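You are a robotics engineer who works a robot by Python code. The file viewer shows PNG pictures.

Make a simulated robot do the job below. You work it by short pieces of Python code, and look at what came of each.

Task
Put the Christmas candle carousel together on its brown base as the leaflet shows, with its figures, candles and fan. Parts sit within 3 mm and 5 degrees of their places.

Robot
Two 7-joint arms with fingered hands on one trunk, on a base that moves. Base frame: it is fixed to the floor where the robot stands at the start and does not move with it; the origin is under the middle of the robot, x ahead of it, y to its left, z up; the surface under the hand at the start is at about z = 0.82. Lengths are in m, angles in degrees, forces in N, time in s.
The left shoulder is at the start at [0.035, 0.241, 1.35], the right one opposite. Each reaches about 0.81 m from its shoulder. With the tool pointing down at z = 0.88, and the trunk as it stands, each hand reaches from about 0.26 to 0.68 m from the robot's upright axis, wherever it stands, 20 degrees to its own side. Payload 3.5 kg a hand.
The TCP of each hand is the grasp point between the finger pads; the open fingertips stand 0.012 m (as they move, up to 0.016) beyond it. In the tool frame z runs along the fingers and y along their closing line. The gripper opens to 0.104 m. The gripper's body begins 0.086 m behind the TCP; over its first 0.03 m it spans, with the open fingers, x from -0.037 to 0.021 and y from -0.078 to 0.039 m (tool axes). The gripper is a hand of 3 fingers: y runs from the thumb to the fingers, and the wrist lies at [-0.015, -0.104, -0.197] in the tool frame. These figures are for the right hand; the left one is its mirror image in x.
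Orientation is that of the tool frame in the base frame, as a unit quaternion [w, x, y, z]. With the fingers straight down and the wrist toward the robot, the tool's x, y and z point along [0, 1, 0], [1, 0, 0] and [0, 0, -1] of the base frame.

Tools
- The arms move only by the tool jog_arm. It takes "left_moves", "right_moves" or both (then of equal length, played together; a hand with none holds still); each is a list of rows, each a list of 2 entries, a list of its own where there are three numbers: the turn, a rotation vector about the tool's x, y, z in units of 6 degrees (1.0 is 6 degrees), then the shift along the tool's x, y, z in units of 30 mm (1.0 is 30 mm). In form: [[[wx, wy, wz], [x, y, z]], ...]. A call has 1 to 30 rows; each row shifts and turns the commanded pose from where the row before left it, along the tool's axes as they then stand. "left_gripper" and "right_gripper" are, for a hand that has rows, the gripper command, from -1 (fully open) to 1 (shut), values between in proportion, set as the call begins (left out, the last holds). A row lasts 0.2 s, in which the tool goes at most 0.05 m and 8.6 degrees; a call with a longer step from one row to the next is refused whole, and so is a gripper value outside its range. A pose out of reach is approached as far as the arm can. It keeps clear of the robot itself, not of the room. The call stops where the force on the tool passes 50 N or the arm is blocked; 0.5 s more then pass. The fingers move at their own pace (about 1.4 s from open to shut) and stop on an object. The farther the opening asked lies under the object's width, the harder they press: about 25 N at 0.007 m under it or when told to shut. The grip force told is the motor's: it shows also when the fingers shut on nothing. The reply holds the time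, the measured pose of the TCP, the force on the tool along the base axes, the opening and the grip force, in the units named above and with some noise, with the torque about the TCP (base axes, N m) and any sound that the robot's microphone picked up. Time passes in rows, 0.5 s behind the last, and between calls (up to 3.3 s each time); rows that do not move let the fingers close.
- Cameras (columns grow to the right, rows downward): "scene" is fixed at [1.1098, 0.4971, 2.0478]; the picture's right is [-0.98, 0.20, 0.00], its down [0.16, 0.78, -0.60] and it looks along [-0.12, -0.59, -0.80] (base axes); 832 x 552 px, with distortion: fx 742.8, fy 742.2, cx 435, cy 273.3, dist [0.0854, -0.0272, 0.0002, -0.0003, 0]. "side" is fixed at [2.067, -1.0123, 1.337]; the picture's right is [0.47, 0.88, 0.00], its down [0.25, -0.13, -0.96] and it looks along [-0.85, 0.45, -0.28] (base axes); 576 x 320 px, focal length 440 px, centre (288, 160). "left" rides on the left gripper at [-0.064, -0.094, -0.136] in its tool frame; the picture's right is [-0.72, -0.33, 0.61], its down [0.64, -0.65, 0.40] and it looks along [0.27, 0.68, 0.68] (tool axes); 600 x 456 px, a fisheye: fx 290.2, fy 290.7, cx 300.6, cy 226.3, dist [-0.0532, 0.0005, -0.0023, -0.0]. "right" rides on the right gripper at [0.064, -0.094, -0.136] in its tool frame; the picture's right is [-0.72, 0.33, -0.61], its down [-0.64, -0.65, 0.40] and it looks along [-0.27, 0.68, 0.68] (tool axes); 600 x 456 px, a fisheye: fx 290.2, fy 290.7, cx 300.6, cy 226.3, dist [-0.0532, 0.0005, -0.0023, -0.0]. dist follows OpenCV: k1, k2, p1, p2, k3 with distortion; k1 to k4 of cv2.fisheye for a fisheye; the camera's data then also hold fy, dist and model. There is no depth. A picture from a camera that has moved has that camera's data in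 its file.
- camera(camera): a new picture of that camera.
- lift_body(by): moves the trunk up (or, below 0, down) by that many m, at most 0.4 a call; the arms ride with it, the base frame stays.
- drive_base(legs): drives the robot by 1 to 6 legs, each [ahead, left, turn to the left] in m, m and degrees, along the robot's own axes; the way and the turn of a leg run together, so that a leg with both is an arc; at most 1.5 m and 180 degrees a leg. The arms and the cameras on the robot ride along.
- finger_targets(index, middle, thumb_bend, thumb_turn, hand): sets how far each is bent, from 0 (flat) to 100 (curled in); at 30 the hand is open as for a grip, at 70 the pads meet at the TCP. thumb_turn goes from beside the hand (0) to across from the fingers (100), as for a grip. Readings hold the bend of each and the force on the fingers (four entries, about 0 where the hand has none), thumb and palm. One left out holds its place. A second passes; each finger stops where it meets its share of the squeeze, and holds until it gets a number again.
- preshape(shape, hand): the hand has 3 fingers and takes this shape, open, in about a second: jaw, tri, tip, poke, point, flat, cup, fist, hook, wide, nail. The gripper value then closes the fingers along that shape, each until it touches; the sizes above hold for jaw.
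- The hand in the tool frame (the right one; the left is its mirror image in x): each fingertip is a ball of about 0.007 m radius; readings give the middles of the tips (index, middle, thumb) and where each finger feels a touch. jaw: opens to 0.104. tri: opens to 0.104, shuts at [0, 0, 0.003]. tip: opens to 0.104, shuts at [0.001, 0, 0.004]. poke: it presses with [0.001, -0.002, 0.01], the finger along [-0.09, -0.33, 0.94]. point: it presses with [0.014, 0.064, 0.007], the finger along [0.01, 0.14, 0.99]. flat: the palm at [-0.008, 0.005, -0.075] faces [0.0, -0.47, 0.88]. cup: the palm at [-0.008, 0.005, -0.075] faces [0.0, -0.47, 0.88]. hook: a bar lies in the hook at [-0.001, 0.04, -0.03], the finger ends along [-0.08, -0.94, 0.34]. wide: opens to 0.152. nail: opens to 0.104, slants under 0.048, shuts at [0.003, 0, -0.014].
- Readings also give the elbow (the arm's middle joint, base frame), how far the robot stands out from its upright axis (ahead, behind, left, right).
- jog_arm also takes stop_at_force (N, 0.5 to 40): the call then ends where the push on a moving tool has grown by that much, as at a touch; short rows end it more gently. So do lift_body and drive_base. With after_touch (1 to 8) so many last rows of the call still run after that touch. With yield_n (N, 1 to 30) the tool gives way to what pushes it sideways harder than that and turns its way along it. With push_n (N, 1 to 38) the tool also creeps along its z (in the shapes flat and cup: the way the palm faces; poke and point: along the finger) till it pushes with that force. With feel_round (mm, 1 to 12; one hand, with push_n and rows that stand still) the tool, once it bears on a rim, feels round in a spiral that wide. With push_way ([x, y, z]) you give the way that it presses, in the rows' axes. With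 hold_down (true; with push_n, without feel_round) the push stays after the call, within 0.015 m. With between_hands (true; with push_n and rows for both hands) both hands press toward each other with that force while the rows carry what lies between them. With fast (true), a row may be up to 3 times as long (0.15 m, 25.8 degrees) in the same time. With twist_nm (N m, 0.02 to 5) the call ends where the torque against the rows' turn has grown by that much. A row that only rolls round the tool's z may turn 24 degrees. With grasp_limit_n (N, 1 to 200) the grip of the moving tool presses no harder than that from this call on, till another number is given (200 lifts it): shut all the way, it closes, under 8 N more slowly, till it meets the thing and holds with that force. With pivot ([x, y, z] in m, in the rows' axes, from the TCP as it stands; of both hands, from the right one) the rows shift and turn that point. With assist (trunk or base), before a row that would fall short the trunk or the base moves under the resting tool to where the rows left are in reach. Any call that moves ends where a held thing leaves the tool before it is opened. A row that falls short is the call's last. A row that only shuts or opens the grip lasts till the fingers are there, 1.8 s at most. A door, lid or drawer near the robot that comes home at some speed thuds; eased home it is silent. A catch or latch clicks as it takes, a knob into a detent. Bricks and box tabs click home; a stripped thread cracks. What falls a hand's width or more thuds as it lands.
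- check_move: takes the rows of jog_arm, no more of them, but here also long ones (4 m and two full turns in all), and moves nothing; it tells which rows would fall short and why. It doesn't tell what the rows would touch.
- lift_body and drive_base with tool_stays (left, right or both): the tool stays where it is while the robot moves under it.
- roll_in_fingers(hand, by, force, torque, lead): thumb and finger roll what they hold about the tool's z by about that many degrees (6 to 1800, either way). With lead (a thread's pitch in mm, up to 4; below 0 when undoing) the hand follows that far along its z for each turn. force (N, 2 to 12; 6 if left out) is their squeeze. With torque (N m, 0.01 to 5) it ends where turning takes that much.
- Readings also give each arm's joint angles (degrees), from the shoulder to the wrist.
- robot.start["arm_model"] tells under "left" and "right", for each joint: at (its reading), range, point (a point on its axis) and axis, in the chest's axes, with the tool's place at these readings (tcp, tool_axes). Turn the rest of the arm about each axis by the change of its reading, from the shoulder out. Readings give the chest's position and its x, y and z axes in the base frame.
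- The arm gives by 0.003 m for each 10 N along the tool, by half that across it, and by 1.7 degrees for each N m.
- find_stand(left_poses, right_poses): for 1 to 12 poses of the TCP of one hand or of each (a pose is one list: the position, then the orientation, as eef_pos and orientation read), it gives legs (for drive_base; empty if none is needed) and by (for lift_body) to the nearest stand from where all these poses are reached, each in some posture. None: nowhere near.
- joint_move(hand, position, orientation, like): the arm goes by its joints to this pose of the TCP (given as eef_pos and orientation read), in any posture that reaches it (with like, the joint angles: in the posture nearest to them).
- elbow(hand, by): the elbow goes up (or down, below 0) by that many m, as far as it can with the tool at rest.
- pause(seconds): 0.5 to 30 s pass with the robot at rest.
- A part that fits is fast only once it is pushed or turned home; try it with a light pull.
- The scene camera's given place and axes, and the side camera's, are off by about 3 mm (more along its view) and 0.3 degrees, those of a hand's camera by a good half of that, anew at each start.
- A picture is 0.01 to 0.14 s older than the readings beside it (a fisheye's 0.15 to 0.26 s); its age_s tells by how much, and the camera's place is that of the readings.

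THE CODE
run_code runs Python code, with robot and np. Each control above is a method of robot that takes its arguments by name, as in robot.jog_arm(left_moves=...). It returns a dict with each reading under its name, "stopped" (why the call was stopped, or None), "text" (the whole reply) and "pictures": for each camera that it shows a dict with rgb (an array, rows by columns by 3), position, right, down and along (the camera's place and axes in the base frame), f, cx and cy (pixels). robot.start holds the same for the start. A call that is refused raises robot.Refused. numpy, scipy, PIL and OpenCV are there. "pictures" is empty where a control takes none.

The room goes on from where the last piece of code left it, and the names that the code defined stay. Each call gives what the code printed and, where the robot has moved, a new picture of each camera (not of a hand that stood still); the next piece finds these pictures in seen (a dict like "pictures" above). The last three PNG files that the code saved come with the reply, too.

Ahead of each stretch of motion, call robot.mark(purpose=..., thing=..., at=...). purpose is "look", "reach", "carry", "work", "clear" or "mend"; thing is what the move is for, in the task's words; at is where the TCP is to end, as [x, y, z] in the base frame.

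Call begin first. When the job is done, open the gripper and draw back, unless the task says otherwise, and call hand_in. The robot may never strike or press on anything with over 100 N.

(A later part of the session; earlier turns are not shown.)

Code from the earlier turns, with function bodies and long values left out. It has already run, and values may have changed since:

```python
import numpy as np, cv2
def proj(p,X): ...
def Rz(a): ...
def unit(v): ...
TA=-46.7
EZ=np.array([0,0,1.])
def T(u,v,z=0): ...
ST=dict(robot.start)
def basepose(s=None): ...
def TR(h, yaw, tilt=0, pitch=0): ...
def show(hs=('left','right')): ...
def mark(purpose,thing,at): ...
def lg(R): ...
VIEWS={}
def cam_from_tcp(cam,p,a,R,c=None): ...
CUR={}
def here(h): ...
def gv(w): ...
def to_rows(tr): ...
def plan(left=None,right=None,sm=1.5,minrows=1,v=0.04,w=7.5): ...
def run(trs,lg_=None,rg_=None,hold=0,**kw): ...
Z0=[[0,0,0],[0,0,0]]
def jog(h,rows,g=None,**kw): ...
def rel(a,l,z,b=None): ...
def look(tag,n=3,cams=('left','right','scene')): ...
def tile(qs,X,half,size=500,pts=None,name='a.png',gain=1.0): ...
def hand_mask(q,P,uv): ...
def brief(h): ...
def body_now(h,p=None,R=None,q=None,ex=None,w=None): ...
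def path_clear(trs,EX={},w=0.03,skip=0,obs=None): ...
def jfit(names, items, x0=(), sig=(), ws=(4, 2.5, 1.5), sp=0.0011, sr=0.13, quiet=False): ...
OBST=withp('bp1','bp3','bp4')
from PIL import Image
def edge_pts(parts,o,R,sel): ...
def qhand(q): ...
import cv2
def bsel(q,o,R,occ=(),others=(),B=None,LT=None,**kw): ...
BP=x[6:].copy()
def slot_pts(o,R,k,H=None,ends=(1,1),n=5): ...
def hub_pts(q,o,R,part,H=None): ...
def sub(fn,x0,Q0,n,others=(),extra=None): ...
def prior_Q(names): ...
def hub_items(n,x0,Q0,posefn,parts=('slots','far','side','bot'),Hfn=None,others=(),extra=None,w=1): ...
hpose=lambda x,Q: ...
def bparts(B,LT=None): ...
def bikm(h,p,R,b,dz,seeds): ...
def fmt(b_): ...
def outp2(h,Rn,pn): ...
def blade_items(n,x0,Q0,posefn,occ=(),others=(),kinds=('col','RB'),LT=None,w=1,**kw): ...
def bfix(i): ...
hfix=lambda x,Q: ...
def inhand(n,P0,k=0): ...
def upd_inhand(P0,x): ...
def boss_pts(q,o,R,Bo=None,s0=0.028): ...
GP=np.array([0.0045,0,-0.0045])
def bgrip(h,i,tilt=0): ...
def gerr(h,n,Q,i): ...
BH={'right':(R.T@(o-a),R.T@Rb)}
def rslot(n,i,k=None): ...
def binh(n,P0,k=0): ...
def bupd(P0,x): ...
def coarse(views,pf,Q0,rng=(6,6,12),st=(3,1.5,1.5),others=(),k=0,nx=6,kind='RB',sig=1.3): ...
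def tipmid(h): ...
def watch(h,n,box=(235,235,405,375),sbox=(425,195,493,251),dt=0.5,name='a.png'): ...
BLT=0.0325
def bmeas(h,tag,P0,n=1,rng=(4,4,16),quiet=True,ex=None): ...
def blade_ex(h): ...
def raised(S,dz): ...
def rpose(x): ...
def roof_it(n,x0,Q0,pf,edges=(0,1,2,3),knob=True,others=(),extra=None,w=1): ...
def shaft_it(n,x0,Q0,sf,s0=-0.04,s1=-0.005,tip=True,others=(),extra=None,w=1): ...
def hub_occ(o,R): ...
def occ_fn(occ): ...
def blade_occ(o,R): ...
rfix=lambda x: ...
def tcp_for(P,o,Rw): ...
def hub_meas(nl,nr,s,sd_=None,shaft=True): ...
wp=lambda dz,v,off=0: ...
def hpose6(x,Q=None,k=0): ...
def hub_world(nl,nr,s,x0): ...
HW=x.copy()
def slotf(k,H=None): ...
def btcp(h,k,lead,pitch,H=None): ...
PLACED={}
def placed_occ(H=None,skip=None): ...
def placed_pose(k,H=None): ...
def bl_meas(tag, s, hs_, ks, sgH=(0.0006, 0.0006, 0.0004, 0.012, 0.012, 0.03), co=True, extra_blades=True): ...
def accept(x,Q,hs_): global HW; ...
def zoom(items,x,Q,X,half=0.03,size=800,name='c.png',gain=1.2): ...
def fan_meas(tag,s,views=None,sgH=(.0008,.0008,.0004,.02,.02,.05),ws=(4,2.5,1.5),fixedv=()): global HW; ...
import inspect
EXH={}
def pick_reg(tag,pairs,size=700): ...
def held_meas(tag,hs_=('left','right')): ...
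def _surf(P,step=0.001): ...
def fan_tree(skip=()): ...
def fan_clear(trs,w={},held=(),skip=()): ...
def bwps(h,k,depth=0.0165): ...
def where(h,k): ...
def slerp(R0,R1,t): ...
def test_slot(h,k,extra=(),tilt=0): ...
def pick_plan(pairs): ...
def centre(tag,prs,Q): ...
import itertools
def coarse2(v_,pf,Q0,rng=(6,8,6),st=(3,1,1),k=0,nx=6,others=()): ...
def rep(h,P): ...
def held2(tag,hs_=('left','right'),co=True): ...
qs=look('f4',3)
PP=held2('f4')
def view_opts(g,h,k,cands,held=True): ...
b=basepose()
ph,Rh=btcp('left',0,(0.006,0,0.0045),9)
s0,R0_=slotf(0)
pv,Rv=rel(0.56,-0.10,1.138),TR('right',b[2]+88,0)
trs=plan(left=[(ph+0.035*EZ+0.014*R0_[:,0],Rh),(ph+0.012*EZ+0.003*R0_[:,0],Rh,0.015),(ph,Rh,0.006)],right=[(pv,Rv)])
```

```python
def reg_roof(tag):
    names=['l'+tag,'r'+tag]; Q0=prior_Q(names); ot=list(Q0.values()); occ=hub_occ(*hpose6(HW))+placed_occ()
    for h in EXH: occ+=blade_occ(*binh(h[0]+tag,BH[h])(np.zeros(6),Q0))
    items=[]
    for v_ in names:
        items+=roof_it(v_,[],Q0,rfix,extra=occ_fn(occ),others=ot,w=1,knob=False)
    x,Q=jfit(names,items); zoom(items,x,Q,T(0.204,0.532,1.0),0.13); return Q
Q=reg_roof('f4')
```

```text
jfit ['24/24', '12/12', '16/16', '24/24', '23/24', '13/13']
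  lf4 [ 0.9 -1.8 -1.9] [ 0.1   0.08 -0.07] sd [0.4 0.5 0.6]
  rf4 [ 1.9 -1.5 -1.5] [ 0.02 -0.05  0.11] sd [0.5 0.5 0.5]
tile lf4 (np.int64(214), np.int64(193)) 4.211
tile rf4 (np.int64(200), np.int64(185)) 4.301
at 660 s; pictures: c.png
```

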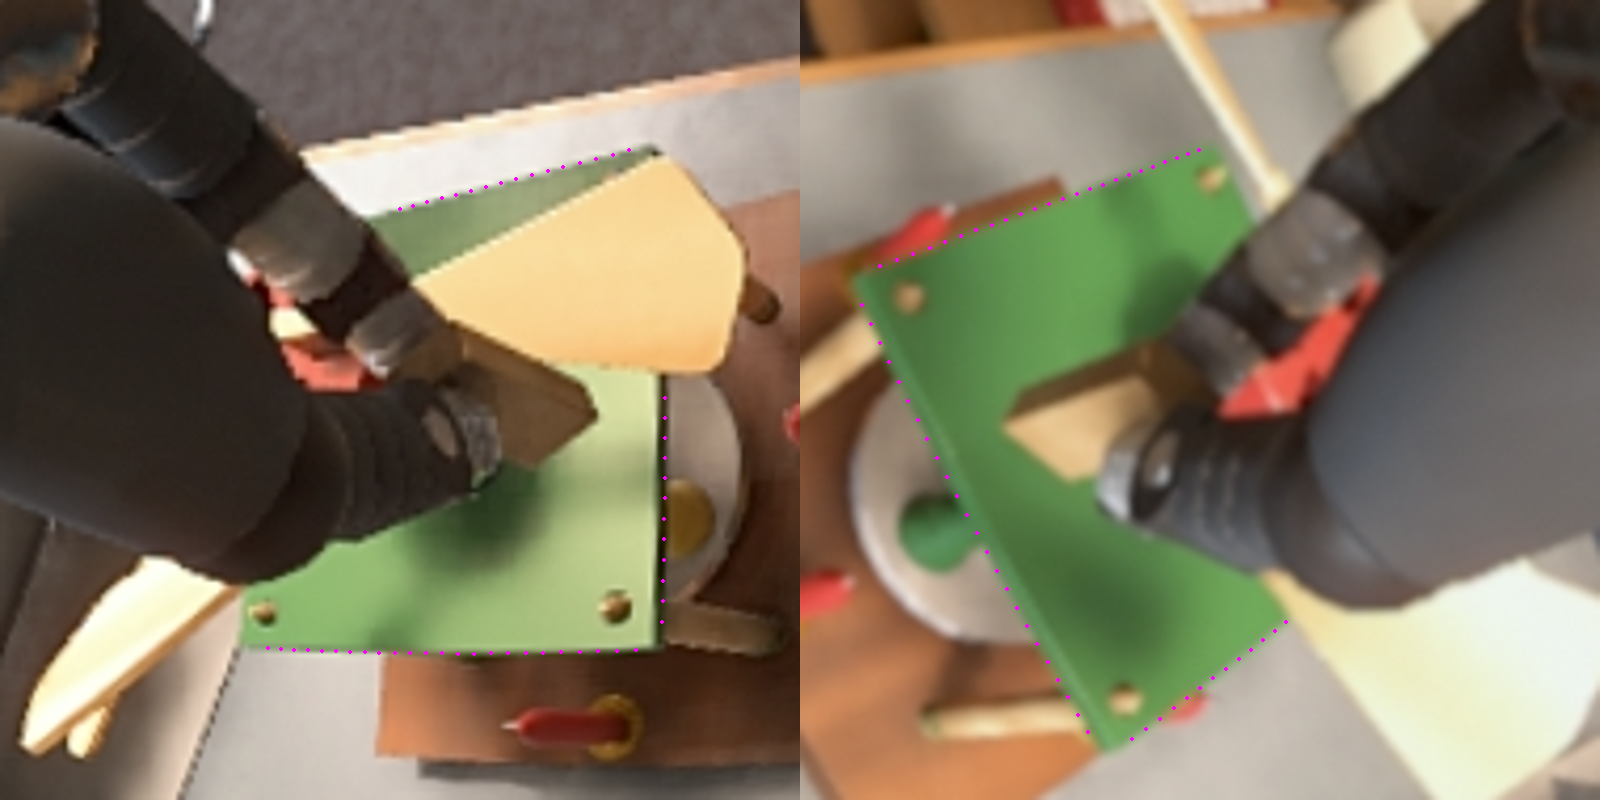

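```python
for n in Q: CUR[Q[n]['hand']]=Q[n]['tcp']
ph,Rh=btcp('left',0,(0.007,0,0.0045),9)
trs=plan(left=[(ph+0.035*EZ+0.014*R0_[:,0],Rh),(ph+0.012*EZ+0.004*R0_[:,0],Rh,0.015),(ph,Rh,0.006)],right=[(pv,Rv)])
mark('carry','blade',btcp('left',0,(0.007,0,-0.0145),2)[0])
r=run(trs,hold=2); show(); brief('left')
qs=look('g1',3); s=qs[2]
x,Q,hi,bi,ri,ld=bl_meas('g1',s,['left'],[0],sgH=(.0008,.0008,.0004,.015,.015,.05),co=False)
zoom(hi+bi,x,Q,slotf(0,x[:6])[0]+0.008*EZ,0.04)
```

```text
left miss mm [-0.9  1.9  2.3] deg [-0.  -0.2 -0.2]
right miss mm [-1.1  0.4  1.4] deg [ 0.2 -0.   0.2]
t 663.8 stop None base [ -0.128   0.982 -54.   ] chest z 1.4639
left [0.2269 0.5497 1.0955] y [ 0.653 -0.751  0.095] z [-0.01  -0.134 -0.991] w 0.0011 g 5.1 F [-0.5  1.3 -1.2] q [ 39   2 -43  76  -1 -70  50]
right [0.1192 0.4707 1.1394] y [0.827 0.562 0.003] z [ 0.     0.004 -1.   ] w 0.0033 g 5.1 F [0.5 1.3 0.1] q [ 64   7 -38  35  73 -81 -76]
left w 0.0011 g 5.1 ff [5.9, 0.0, 0.0, 0.1, 5.9, 0.0] tips [[-0.0011, 0.0086, 0.0047], [0.0087, -0.0023, -0.0566], [0.0014, -0.0102, 0.0031]] touch [[-0.0011, 0.0043, 0.0041], None, [-0.0002, -0.0042, 0.0035]] F [-0.   0.1  0.3]
jfit ['37/39', '12/13', '5/5', '18/18', '10/13', '45/47', '3/3', '8/8', '18/18', '6/15', '50/60', '38/42', '41/49', '4/6', '15/15', '19/19', '24/24', '18/19', '24/24', '21/24', '12/12']
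  lg1 [ 0.6 -1.  -2. ] [ 0.04  0.04 -0.04] sd [0.2 0.2 0.3]
  rg1 [ 0.6  1.  -1.5] [ 0.   -0.07  0.07] sd [0.4 0.4 0.5]
  x [ 0.2041  0.5323  1.0587 -0.0172  0.0279  0.624  -0.0005 -0.0006 -0.0009 -0.0048  0.0398  0.0231] sd [0.0002 0.0002 0.0003 0.0057 0.0056 0.0043 0.0001 0.0002 0.0003 0.0041 0.0028 0.0038]
hub [0.2041 0.5323 1.0587] [-1.   1.6 35.8]
left lead edge mm [5.15 0.17 5.21] rpy [ 0.8 10.9  1.2] in-hand change [-0.5 -0.6 -0.9] [-0.3  2.3  1.3]
tile lg1 (np.int64(287), np.int64(235)) 6.897
tile rg1 (np.int64(252), np.int64(169)) 10.811
at 664 s; pictures: scene, right, left, side, c.png
```

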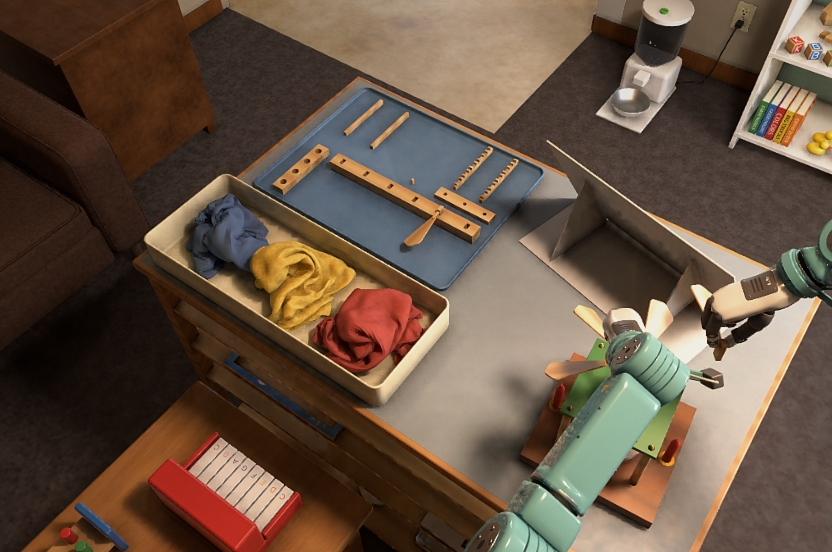

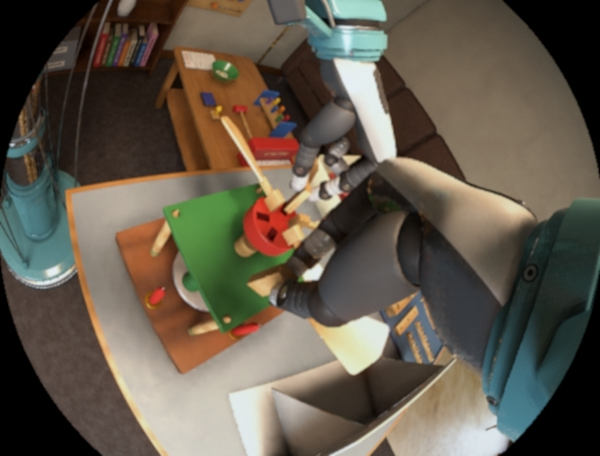

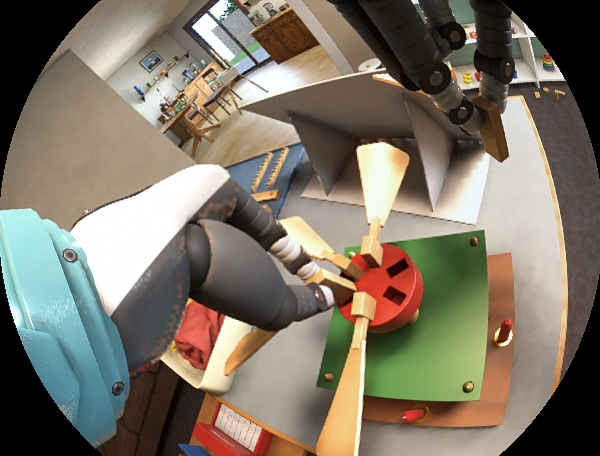

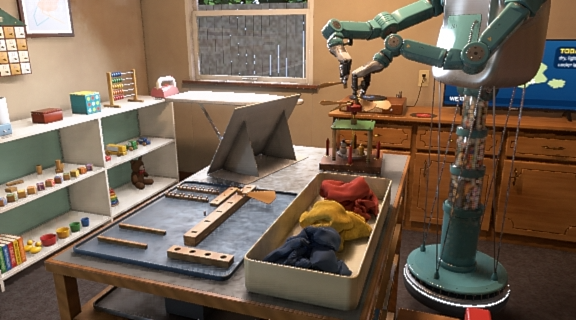

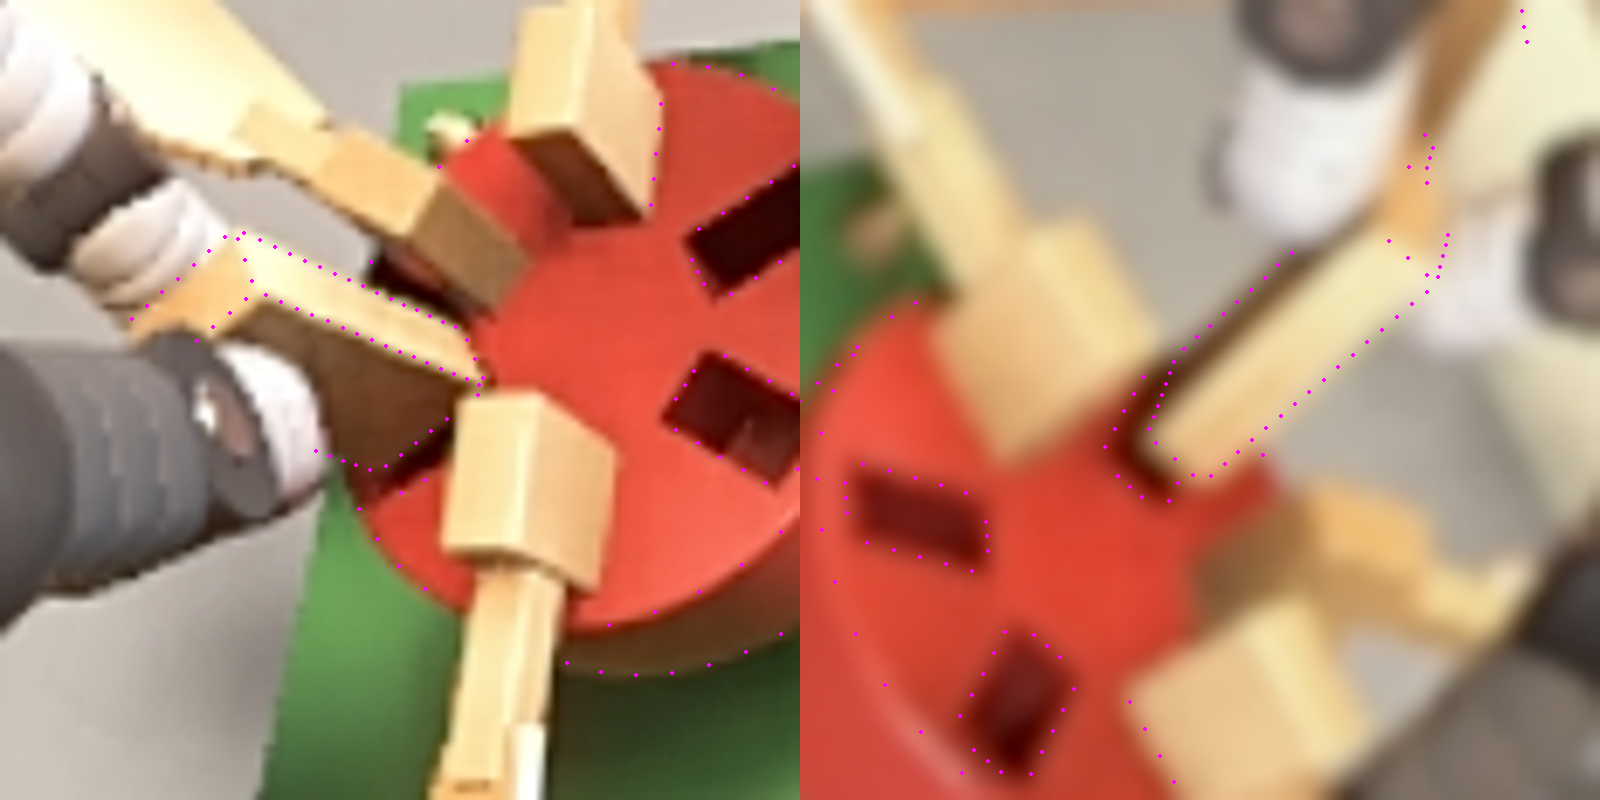

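```python
accept(x,Q,['left']); EXH['left']=blade_ex('left')
trs=plan(left=bwps('left',0),sm=0.7); fan_clear(trs,held=('left',)); test_slot('left',0)
r=run(trs,hold=2,stop_at_force=1.5); show(['left']); brief('left'); where('left',0)
qs=look('g2',2); s=qs[2]; tile(qs[:2],slotf(0)[0]+0.008*EZ,0.04,700,None,'a.png',1.1)
```

```text
left fan 13/5 13/5 12/5 11/5 11/5 10/5 10/5 9/5 9/5 9/5 8/5 7/5 6/5 5/5 3/5 2/5 1/5 0/4
left 0 [('idx 1.3', 'thumb 1.9'), ('idx 0.3', 'thumb 0.3')]
left miss mm [0.5 0.5 2.6] deg [ 0. -0. -0.]
STOPPED stopped in row 19 (left hand): the force on the tool changed by as much as was asked; the 
t 668.1 stop stopped in row 19 (left hand): the force on the tool changed by as much as was asked; the commanded pose now lies on the row's line, as far along as the tool got base [ -0.128   0.982 -54.   ] chest z 1.4639
left [0.225  0.547  1.0741] y [ 0.624 -0.772  0.12 ] z [ 0.121 -0.057 -0.991] w 0.0011 g 5.2 F [ 0.1 -0.3  0.3] q [ 40  -1 -47  69  -7 -71  50]
left w 0.0011 g 5.2 ff [5.6, 0.0, 0.0, 0.0, 5.6, 0.0] tips [[-0.0011, 0.0086, 0.0047], [0.0087, -0.0023, -0.0566], [0.0014, -0.0102, 0.0031]] touch [[-0.0008, 0.0047, 0.0037], None, [-0.0003, -0.004, 0.003]] F [-0.3  0.2  1.6]
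by reading: lead [  7.5   0.1 -13.9]
tile lg2 (np.int64(265), np.int64(221)) 5.645
tile rg2 (np.int64(251), np.int64(168)) 9.459
at 668 s; pictures: scene, left, side, a.png
```

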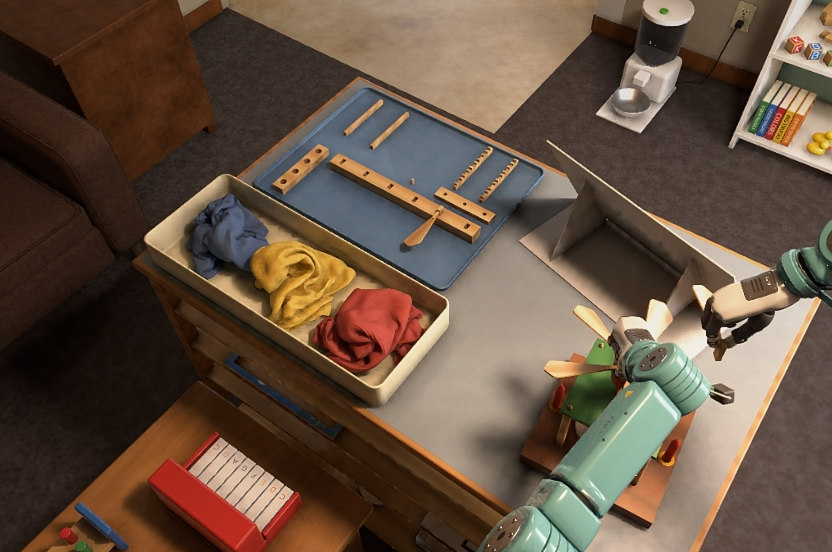

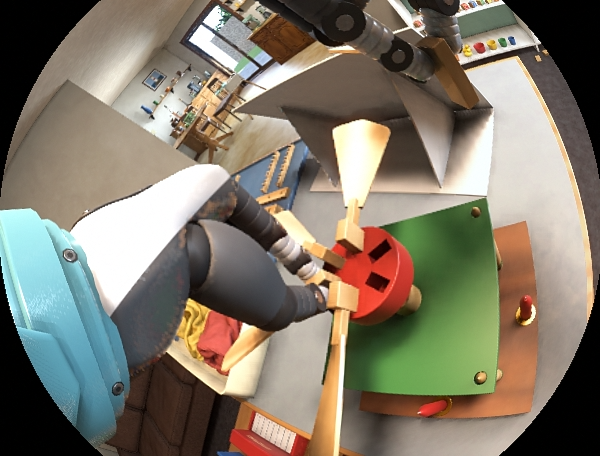

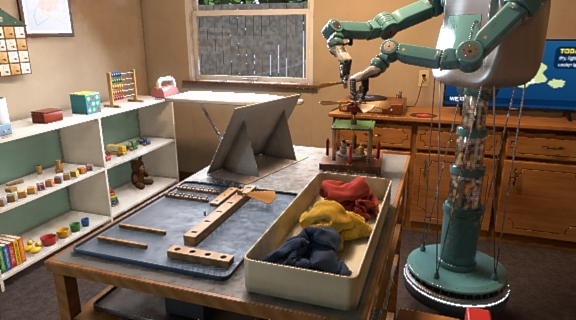

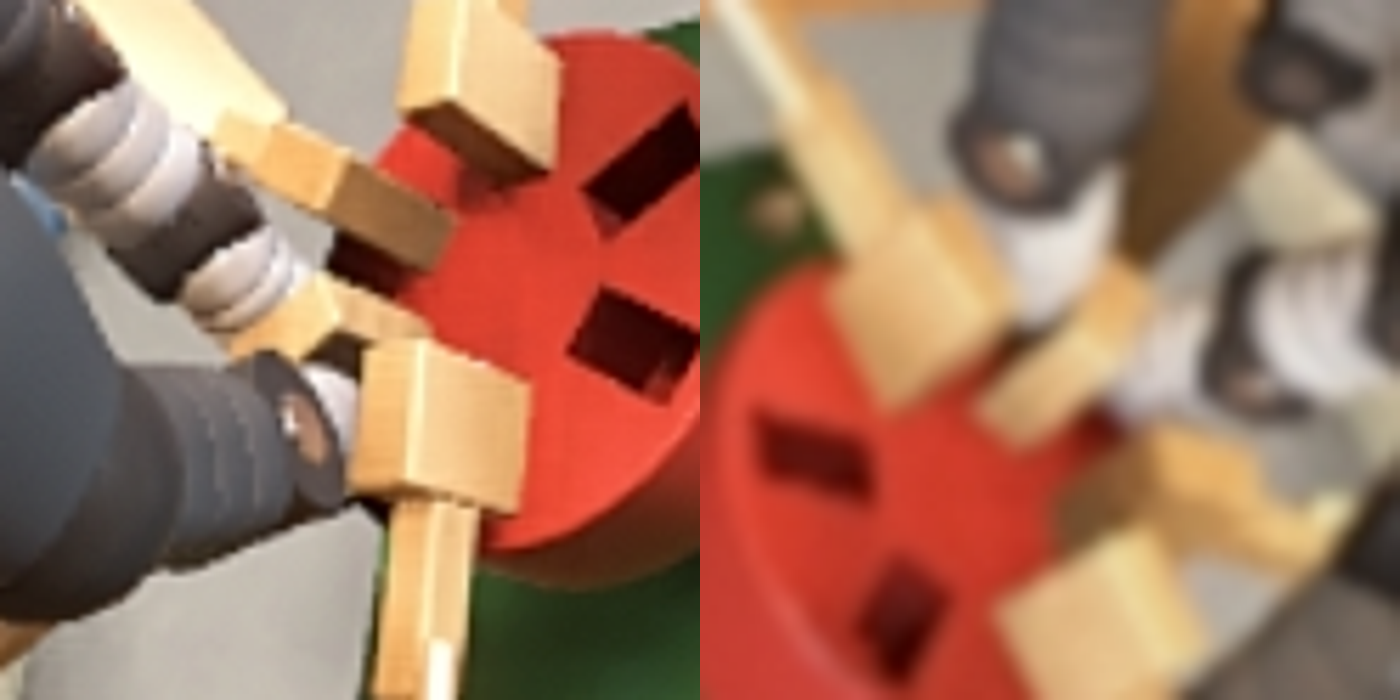

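```python
mark('clear','blade',rel(0.56,0.10,1.14))
r=jog('left',[Z0,Z0],gv(0.009)); brief('left')
PLACED[0]=np.array([0.001,0,0.0013,0,0.04,0]); EXH.pop('left')
qs=look('g3',2); s=qs[2]
x,Q,hi,bi=fan_meas('g3',s,fixedv=[]); zoom(hi+bi,x,Q,hpose6(x)[0]+0.005*EZ,0.10)
```

```text
left w 0.0099 g 0.2 ff [0.1, 0.0, 0.0, 0.0, 0.0, 0.0] tips [[-0.0012, 0.0114, 0.0043], [0.0081, -0.0028, -0.0512], [0.0007, -0.0117, 0.0025]] touch None F [0.2 0.  0.4]
hub [0.2035 0.5319 1.0585] [-0.2  2.  36.1]
 slot 5 xyz mm [1.1 0.2 1.7] rpy [-0.4  1.9  0.3]
 slot 4 xyz mm [ 1.1 -0.3  1.4] rpy [1.3 2.6 0.4]
 slot 1 xyz mm [0.9 0.4 1.6] rpy [-1.4  2.3  0.5]
 slot 0 xyz mm [1.  0.3 1.8] rpy [-1.7  1.8  0.3]
tile lg3 (np.int64(203), np.int64(117)) 2.685
tile rg3 (np.int64(187), np.int64(125)) 4.255
at 670 s; pictures: scene, left, side, c.png
```

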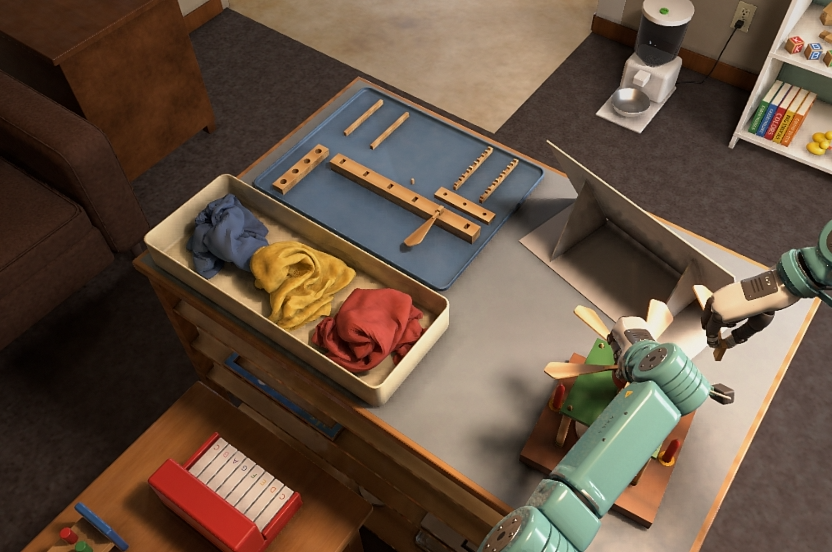

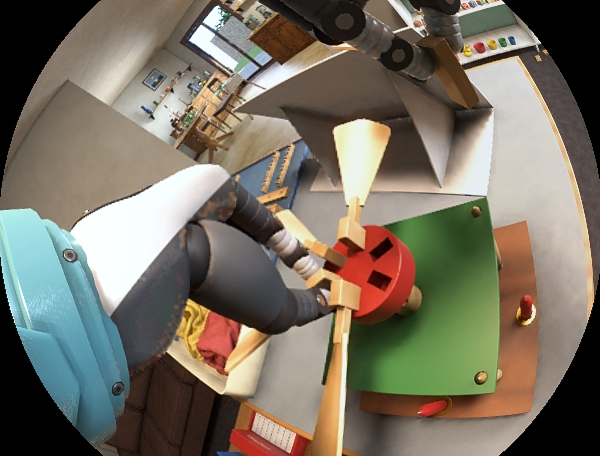

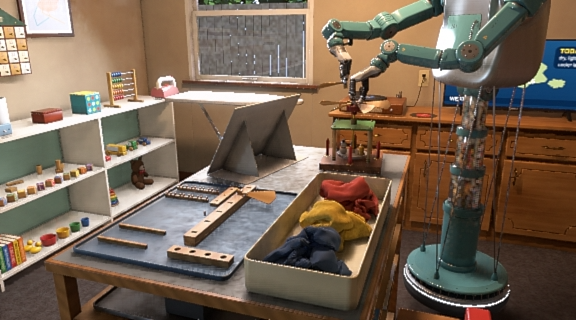

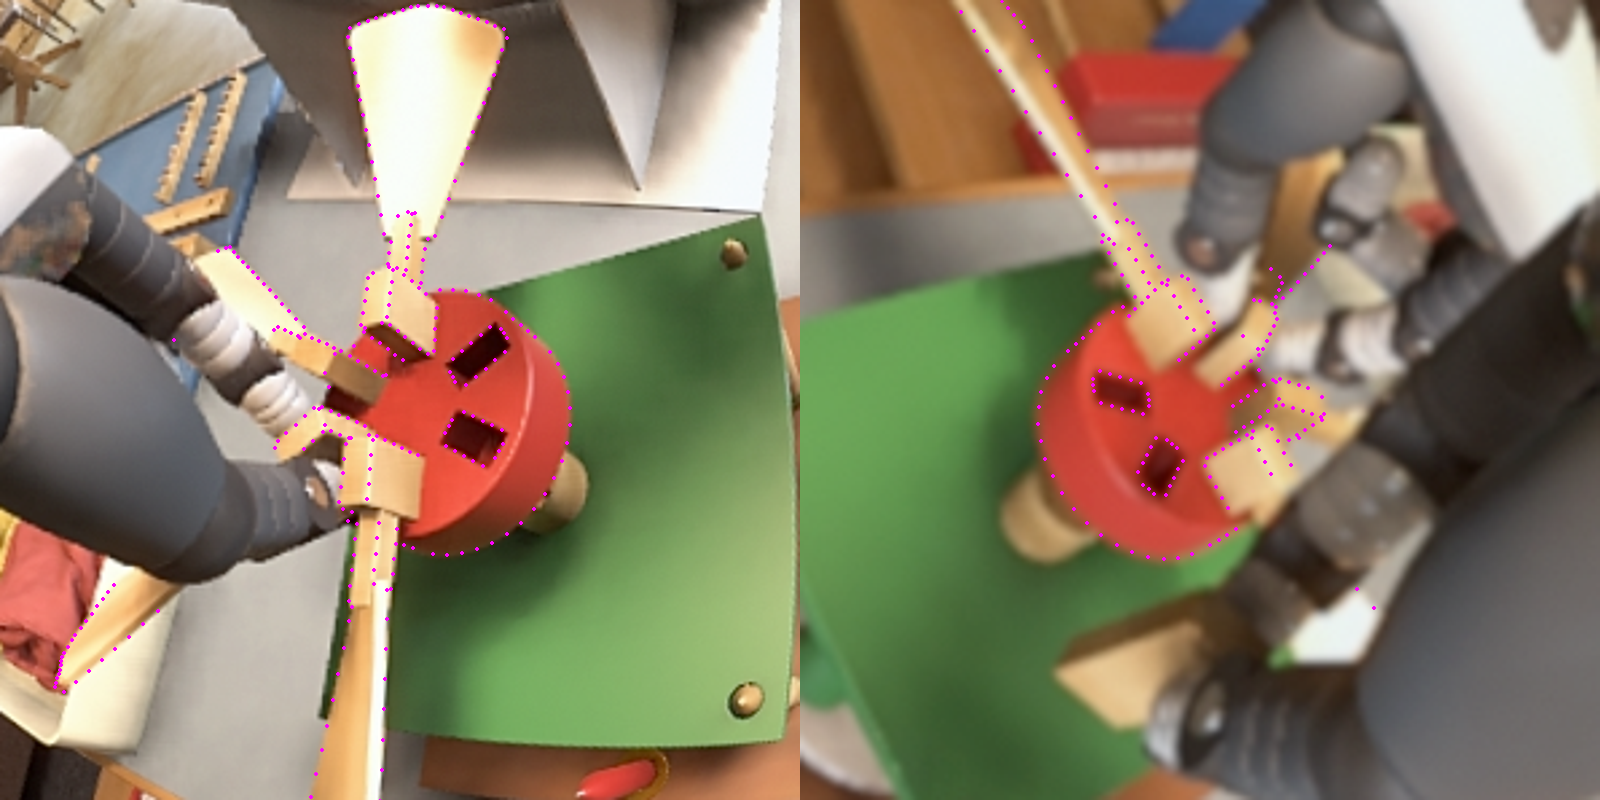

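```python
b=basepose(); pl,Rl=here('left'); s0,R0_=slotf(0); cl=rel(0.56,0.105,1.14); RCl=TR('left',b[2]-88,0)
ph,Rh=btcp('right',3,(0.007,0,0.0045),9); s3,R3=slotf(3); pr,Rr=here('right')
Wl=[(pl+0.026*R0_[:,2]+0.005*R0_[:,0],Rl,0.009),(pl+0.055*EZ+0.022*R0_[:,0],slerp(Rl,RCl,0.1),0.025),(cl,RCl)]
trs=plan(right=[(pr+0.003*EZ,slerp(Rr,Rh,0.35),0.0005),(ph+0.035*EZ+0.014*R3[:,0],Rh),(ph+0.012*EZ+0.004*R3[:,0],Rh,0.015),(ph,Rh,0.006)])
N=len(trs['right']); tr_=plan(left=Wl)['left']; print(N,len(tr_)); trs['left']=tr_+[tr_[-1]]*(N-len(tr_))
path_clear(trs,EXH,w=0.009); fan_clear(trs,w={'left':0.008},held=('right',))
```

```text
21 18
right ik 0.0000 margin 21 j2 [ 43  -2 -42  68   4 -73  43] leaf:84 leaf:83 leaf:80 leaf:78 leaf:77 leaf:75 leaf:75 leaf:77 hub:77 hub:70 hub:64 hub:58 hub:52 hub:48 hub:44 hub:40 hub:30 hub:18 hub:11 hub:7 hub:5
left ik 0.0000 margin 22 j2 [ 65   8 -40  35  75 -81 -76] hub:2 hub:5 hub:13 hub:22 hub:35 hub:54 hub:62 hub:64 hub:67 hub:69 hub:71 hub:74 hub:76 hub:79 hub:83 hub:86 hub:89 hub:90 hub:90 hub:90 hub:90
hands 0.059
right fan 91/68 91/70 91/75 91/81 92/86 92/91 92/92 92/90 87/83 81/75 75/67 70/59 64/52 59/44 54/38 49/31 38/20 26/10 19/7 15/6 13/6
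left fan -1 -1 0 6 19 39 46 46 47 48 50 51 52 53 55 56 57 58 58 58 58
at 670 s; pictures: none, as the robot has not moved
```

```python
mark('carry','blade',btcp('right',3,(0.007,0,-0.0145),2)[0])
r=run(trs,hold=2); show(); brief('right')
qs=look('h1',3); s=qs[2]
x,Q,hi,bi,ri,ld=bl_meas('h1',s,['right'],[3],sgH=(.0008,.0008,.0004,.015,.015,.05),co=False)
zoom(hi+bi,x,Q,slotf(3,x[:6])[0]+0.008*EZ,0.04)
```

```text
right miss mm [-0.5 -1.3  2.3] deg [-0.  -0.4  0.1]
left miss mm [0.7 1.8 2.1] deg [0.1 0.3 0.2]
t 674.2 stop None base [ -0.128   0.982 -54.   ] chest z 1.4639
left [0.287  0.5925 1.1421] y [-0.786 -0.618  0.003] z [-0.006  0.002 -1.   ] w 0.0096 g 0.1 F [0.3 0.6 0.7] q [ 65   8 -42  35  76 -81 -76]
right [0.1818 0.5127 1.0956] y [ 0.567 -0.824 -0.005] z [ 0.033  0.029 -0.999] w 0.0031 g 5.2 F [-0.1 -0.  -0.8] q [ 44  -1 -42  68   4 -73  44]
right w 0.0031 g 5.2 ff [4.8, 0.1, 0.1, 0.0, 4.8, 0.1] tips [[0.0009, 0.0073, 0.0043], [-0.0093, -0.0024, -0.0571], [-0.0003, -0.0105, 0.0029]] touch [[0.0006, 0.0028, 0.004], None, [0.0002, -0.005, 0.0036]] F [-0.1 -0.1 -0.1]
jfit ['18/19', '12/12', '8/8', '10/11', '6/12', '26/26', '10/10', '10/10', '15/16', '10/14', '45/47', '10/13', '44/58', '44/49', '10/11', '16/16', '7/11', '19/19', '17/17', '22/24', '4/5']
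  lh1 [-2.1 -1.  -1. ] [0.02 0.08 0.04] sd [0.4 0.4 0.5]
  rh1 [ 1.3 -1.3 -0.9] [ 0.   -0.07  0.09] sd [0.3 0.3 0.3]
  x [ 0.2051  0.5328  1.0582  0.0052  0.0345  0.6406  0.0004 -0.0009 -0.0008  0.0093  0.0295 -0.0025] sd [0.0002 0.0002 0.0003 0.0063 0.0063 0.007  0.0001 0.0002 0.0003 0.0049 0.0023 0.0017]
hub [0.2051 0.5328 1.0582] [ 0.3  2.  36.7]
right lead edge mm [9.1  0.53 6.73] rpy [ 1.2 10.6 -0.7] in-hand change [ 0.4 -0.9 -0.8] [ 0.5  1.7 -0.1]
tile lh1 (np.int64(279), np.int64(176)) 10.811
tile rh1 (np.int64(194), np.int64(225)) 6.78
at 674 s; pictures: scene, right, left, side, c.png
```

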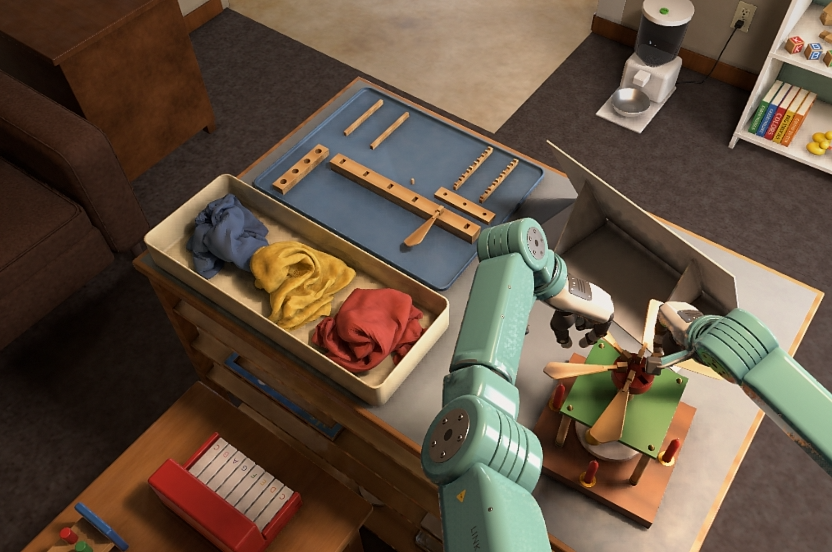

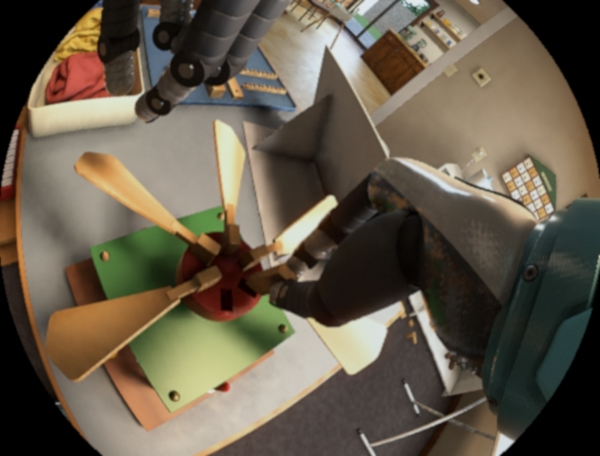

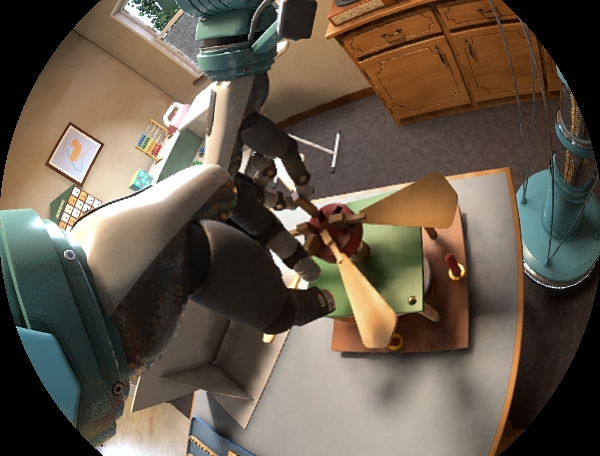

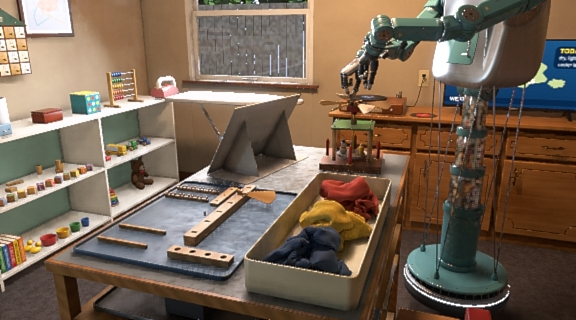

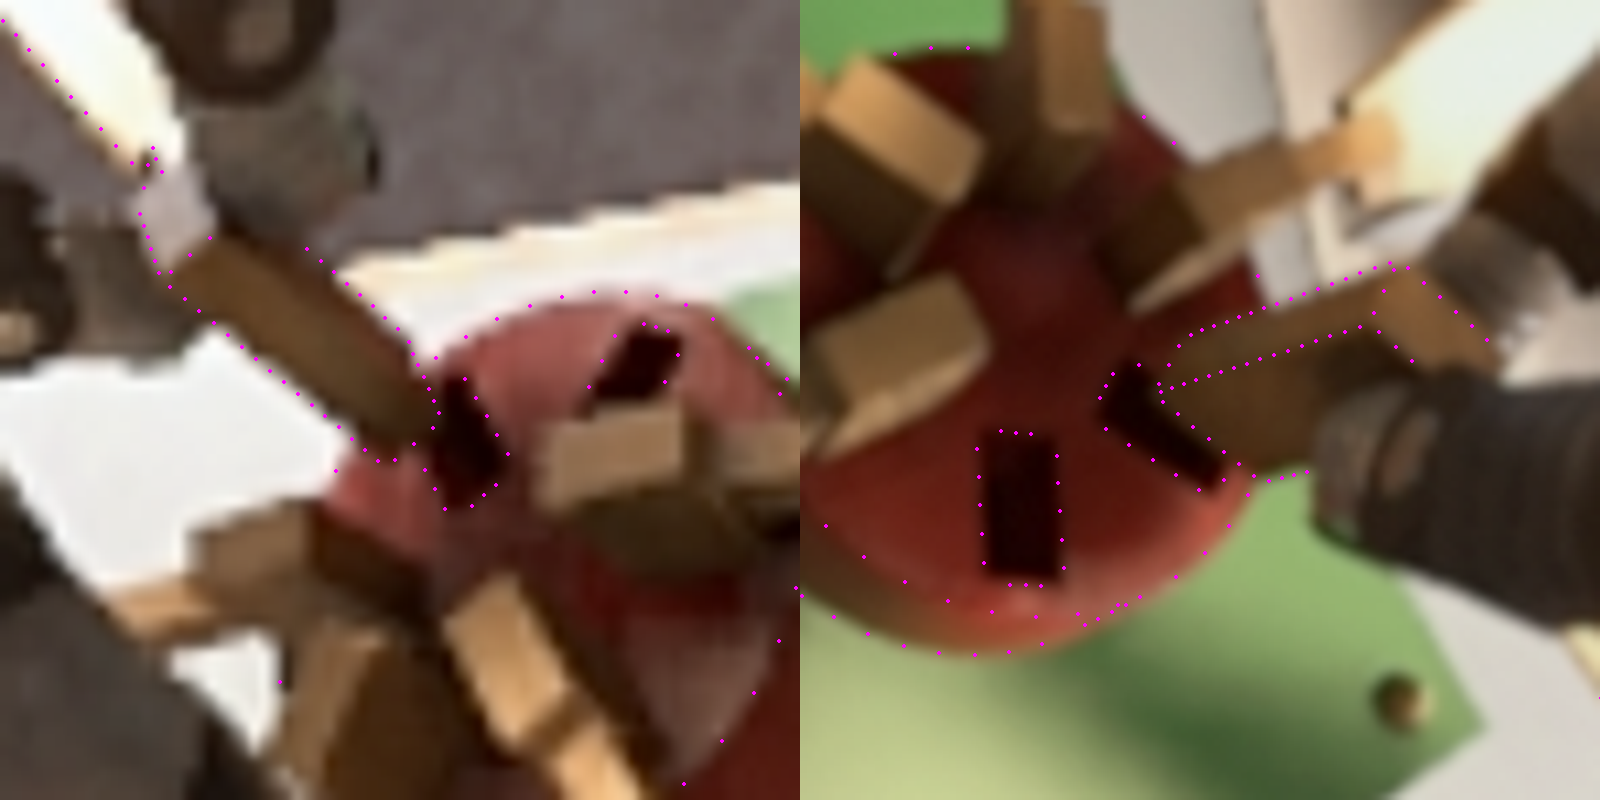

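```python
accept(x,Q,['right']); EXH['right']=blade_ex('right')
W=[(*btcp('right',3,(0.0063,0,0.003),9),0.002)]+bwps('right',3)
trs=plan(right=W,sm=0.7); fan_clear(trs,held=('right',)); test_slot('right',3)
r=run(trs,hold=2,stop_at_force=1.5); show(['right']); brief('right'); where('right',3)
qs=look('h2',2); s=qs[2]; tile(qs[:2],slotf(3)[0]+0.008*EZ,0.04,700,None,'a.png',1.4)
```

```text
right fan 16/6 15/6 13/6 11/5 10/5 10/5 9/5 9/5 8/5 8/5 7/6 7/6 5/6 4/6 2/6 1/5 0/5 -1/5 -2/5
right 3 [('idx -1.2', 'thumb 15.0'), ('idx -1.6', 'thumb 17.2')]
right miss mm [0.2 2.3 1.4] deg [ 0.2  0.4 -0. ]
STOPPED stopped in row 19 (right hand): the force on the tool changed by as much as was asked; the
t 678.6 stop stopped in row 19 (right hand): the force on the tool changed by as much as was asked; the commanded pose now lies on the row's line, as far along as the tool got base [ -0.128   0.982 -54.   ] chest z 1.4636
right [0.1867 0.5179 1.0725] y [ 0.577 -0.817 -0.027] z [-0.106 -0.042 -0.993] w 0.0031 g 5.5 F [0.4 0.2 1.2] q [ 54  -1 -63  57  13 -72  54]
right w 0.0031 g 5.5 ff [4.9, 0.0, 0.1, 0.0, 5.0, 0.1] tips [[0.0009, 0.0073, 0.0043], [-0.0093, -0.0024, -0.0571], [-0.0003, -0.0105, 0.0029]] touch [[0.0008, 0.0035, 0.0037], None, [0.0003, -0.0049, 0.0028]] F [0.4 0.2 1.2]
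by reading: lead [  5.5  -1.9 -15.1]
tile lh2 (np.int64(280), np.int64(175)) 9.459
tile rh2 (np.int64(215), np.int64(214)) 5.556
at 679 s; pictures: scene, right, side, a.png
```

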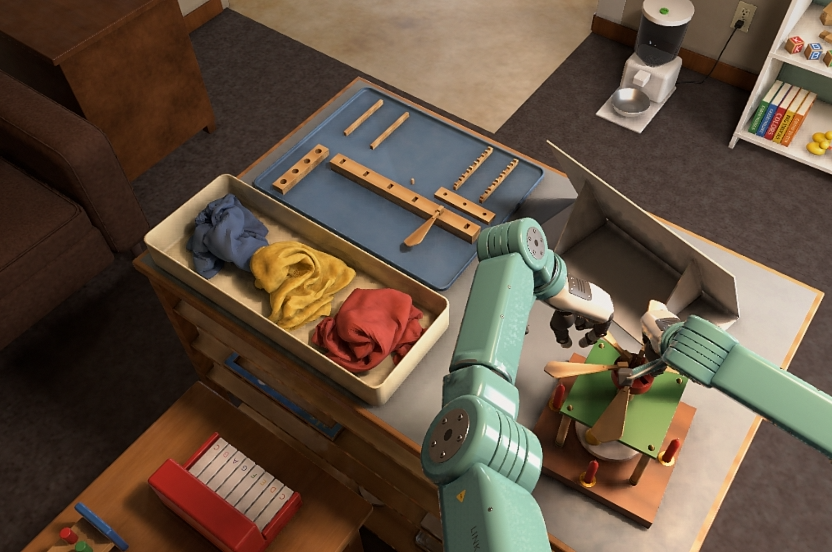

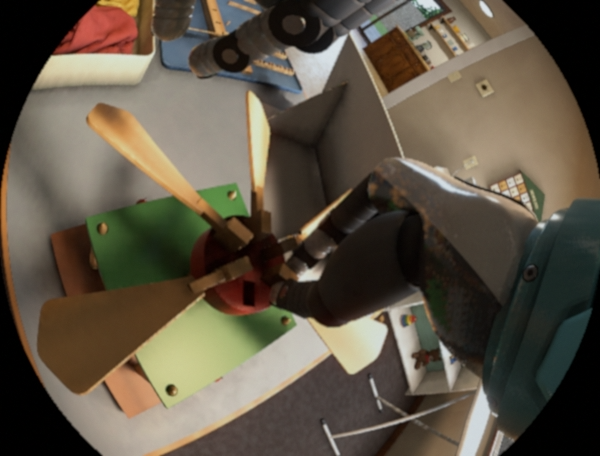

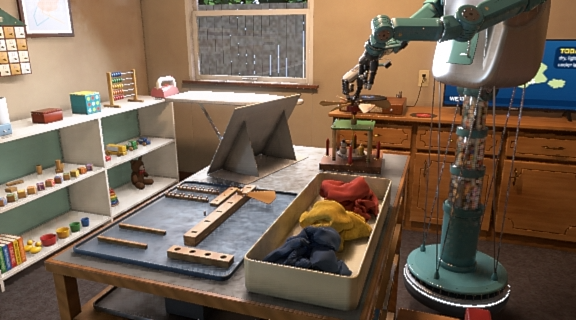

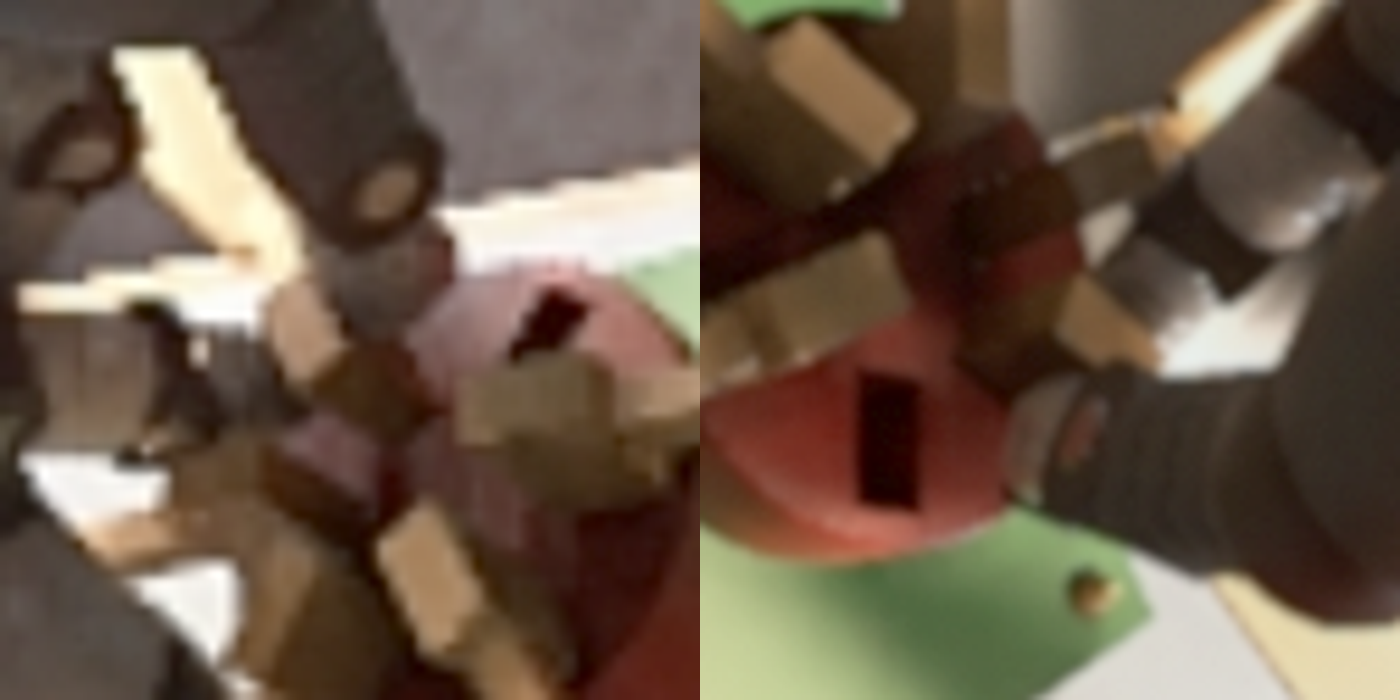

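```python
mark('clear','blade',rel(0.48,-0.115,1.15))
r=jog('right',[Z0,Z0],gv(0.009)); brief('right')
PLACED[3]=np.array([0.001,0,0.0013,0,0.04,0]); EXH.pop('right')
qs=look('h3',3); s=qs[2]
x,Q,hi,bi=fan_meas('h3',s,fixedv=[]); zoom(hi+bi,x,Q,hpose6(x)[0]+0.005*EZ,0.12,gain=1.4)
```

```text
right w 0.0086 g 0.1 ff [0.1, 0.0, 0.0, 0.1, 0.0, 0.0] tips [[0.0013, 0.0108, 0.0045], [-0.0087, -0.0038, -0.0542], [-0.0002, -0.0127, 0.0034]] touch None F [-0.3  0.1  0.4]
hub [0.205  0.5328 1.0582] [ 1.7  1.7 36.4]
 slot 5 xyz mm [0.6 0.1 2.1] rpy [ 1.8  2.2 -1.3]
 slot 4 xyz mm [ 1.  -0.3  2. ] rpy [ 1.1  0.8 -0.9]
 slot 1 xyz mm [1.3 0.1 1.9] rpy [ 2.3  4.  -0.3]
 slot 0 xyz mm [ 0.3 -0.   1.1] rpy [-1.5  2.2  0.3]
 slot 3 xyz mm [ 1.1 -0.2  1.7] rpy [0.2 2.3 0.3]
tile lh3 (np.int64(215), np.int64(117)) 3.636
tile rh3 (np.int64(80), np.int64(86)) 2.312
at 680 s; pictures: scene, right, side, c.png
```

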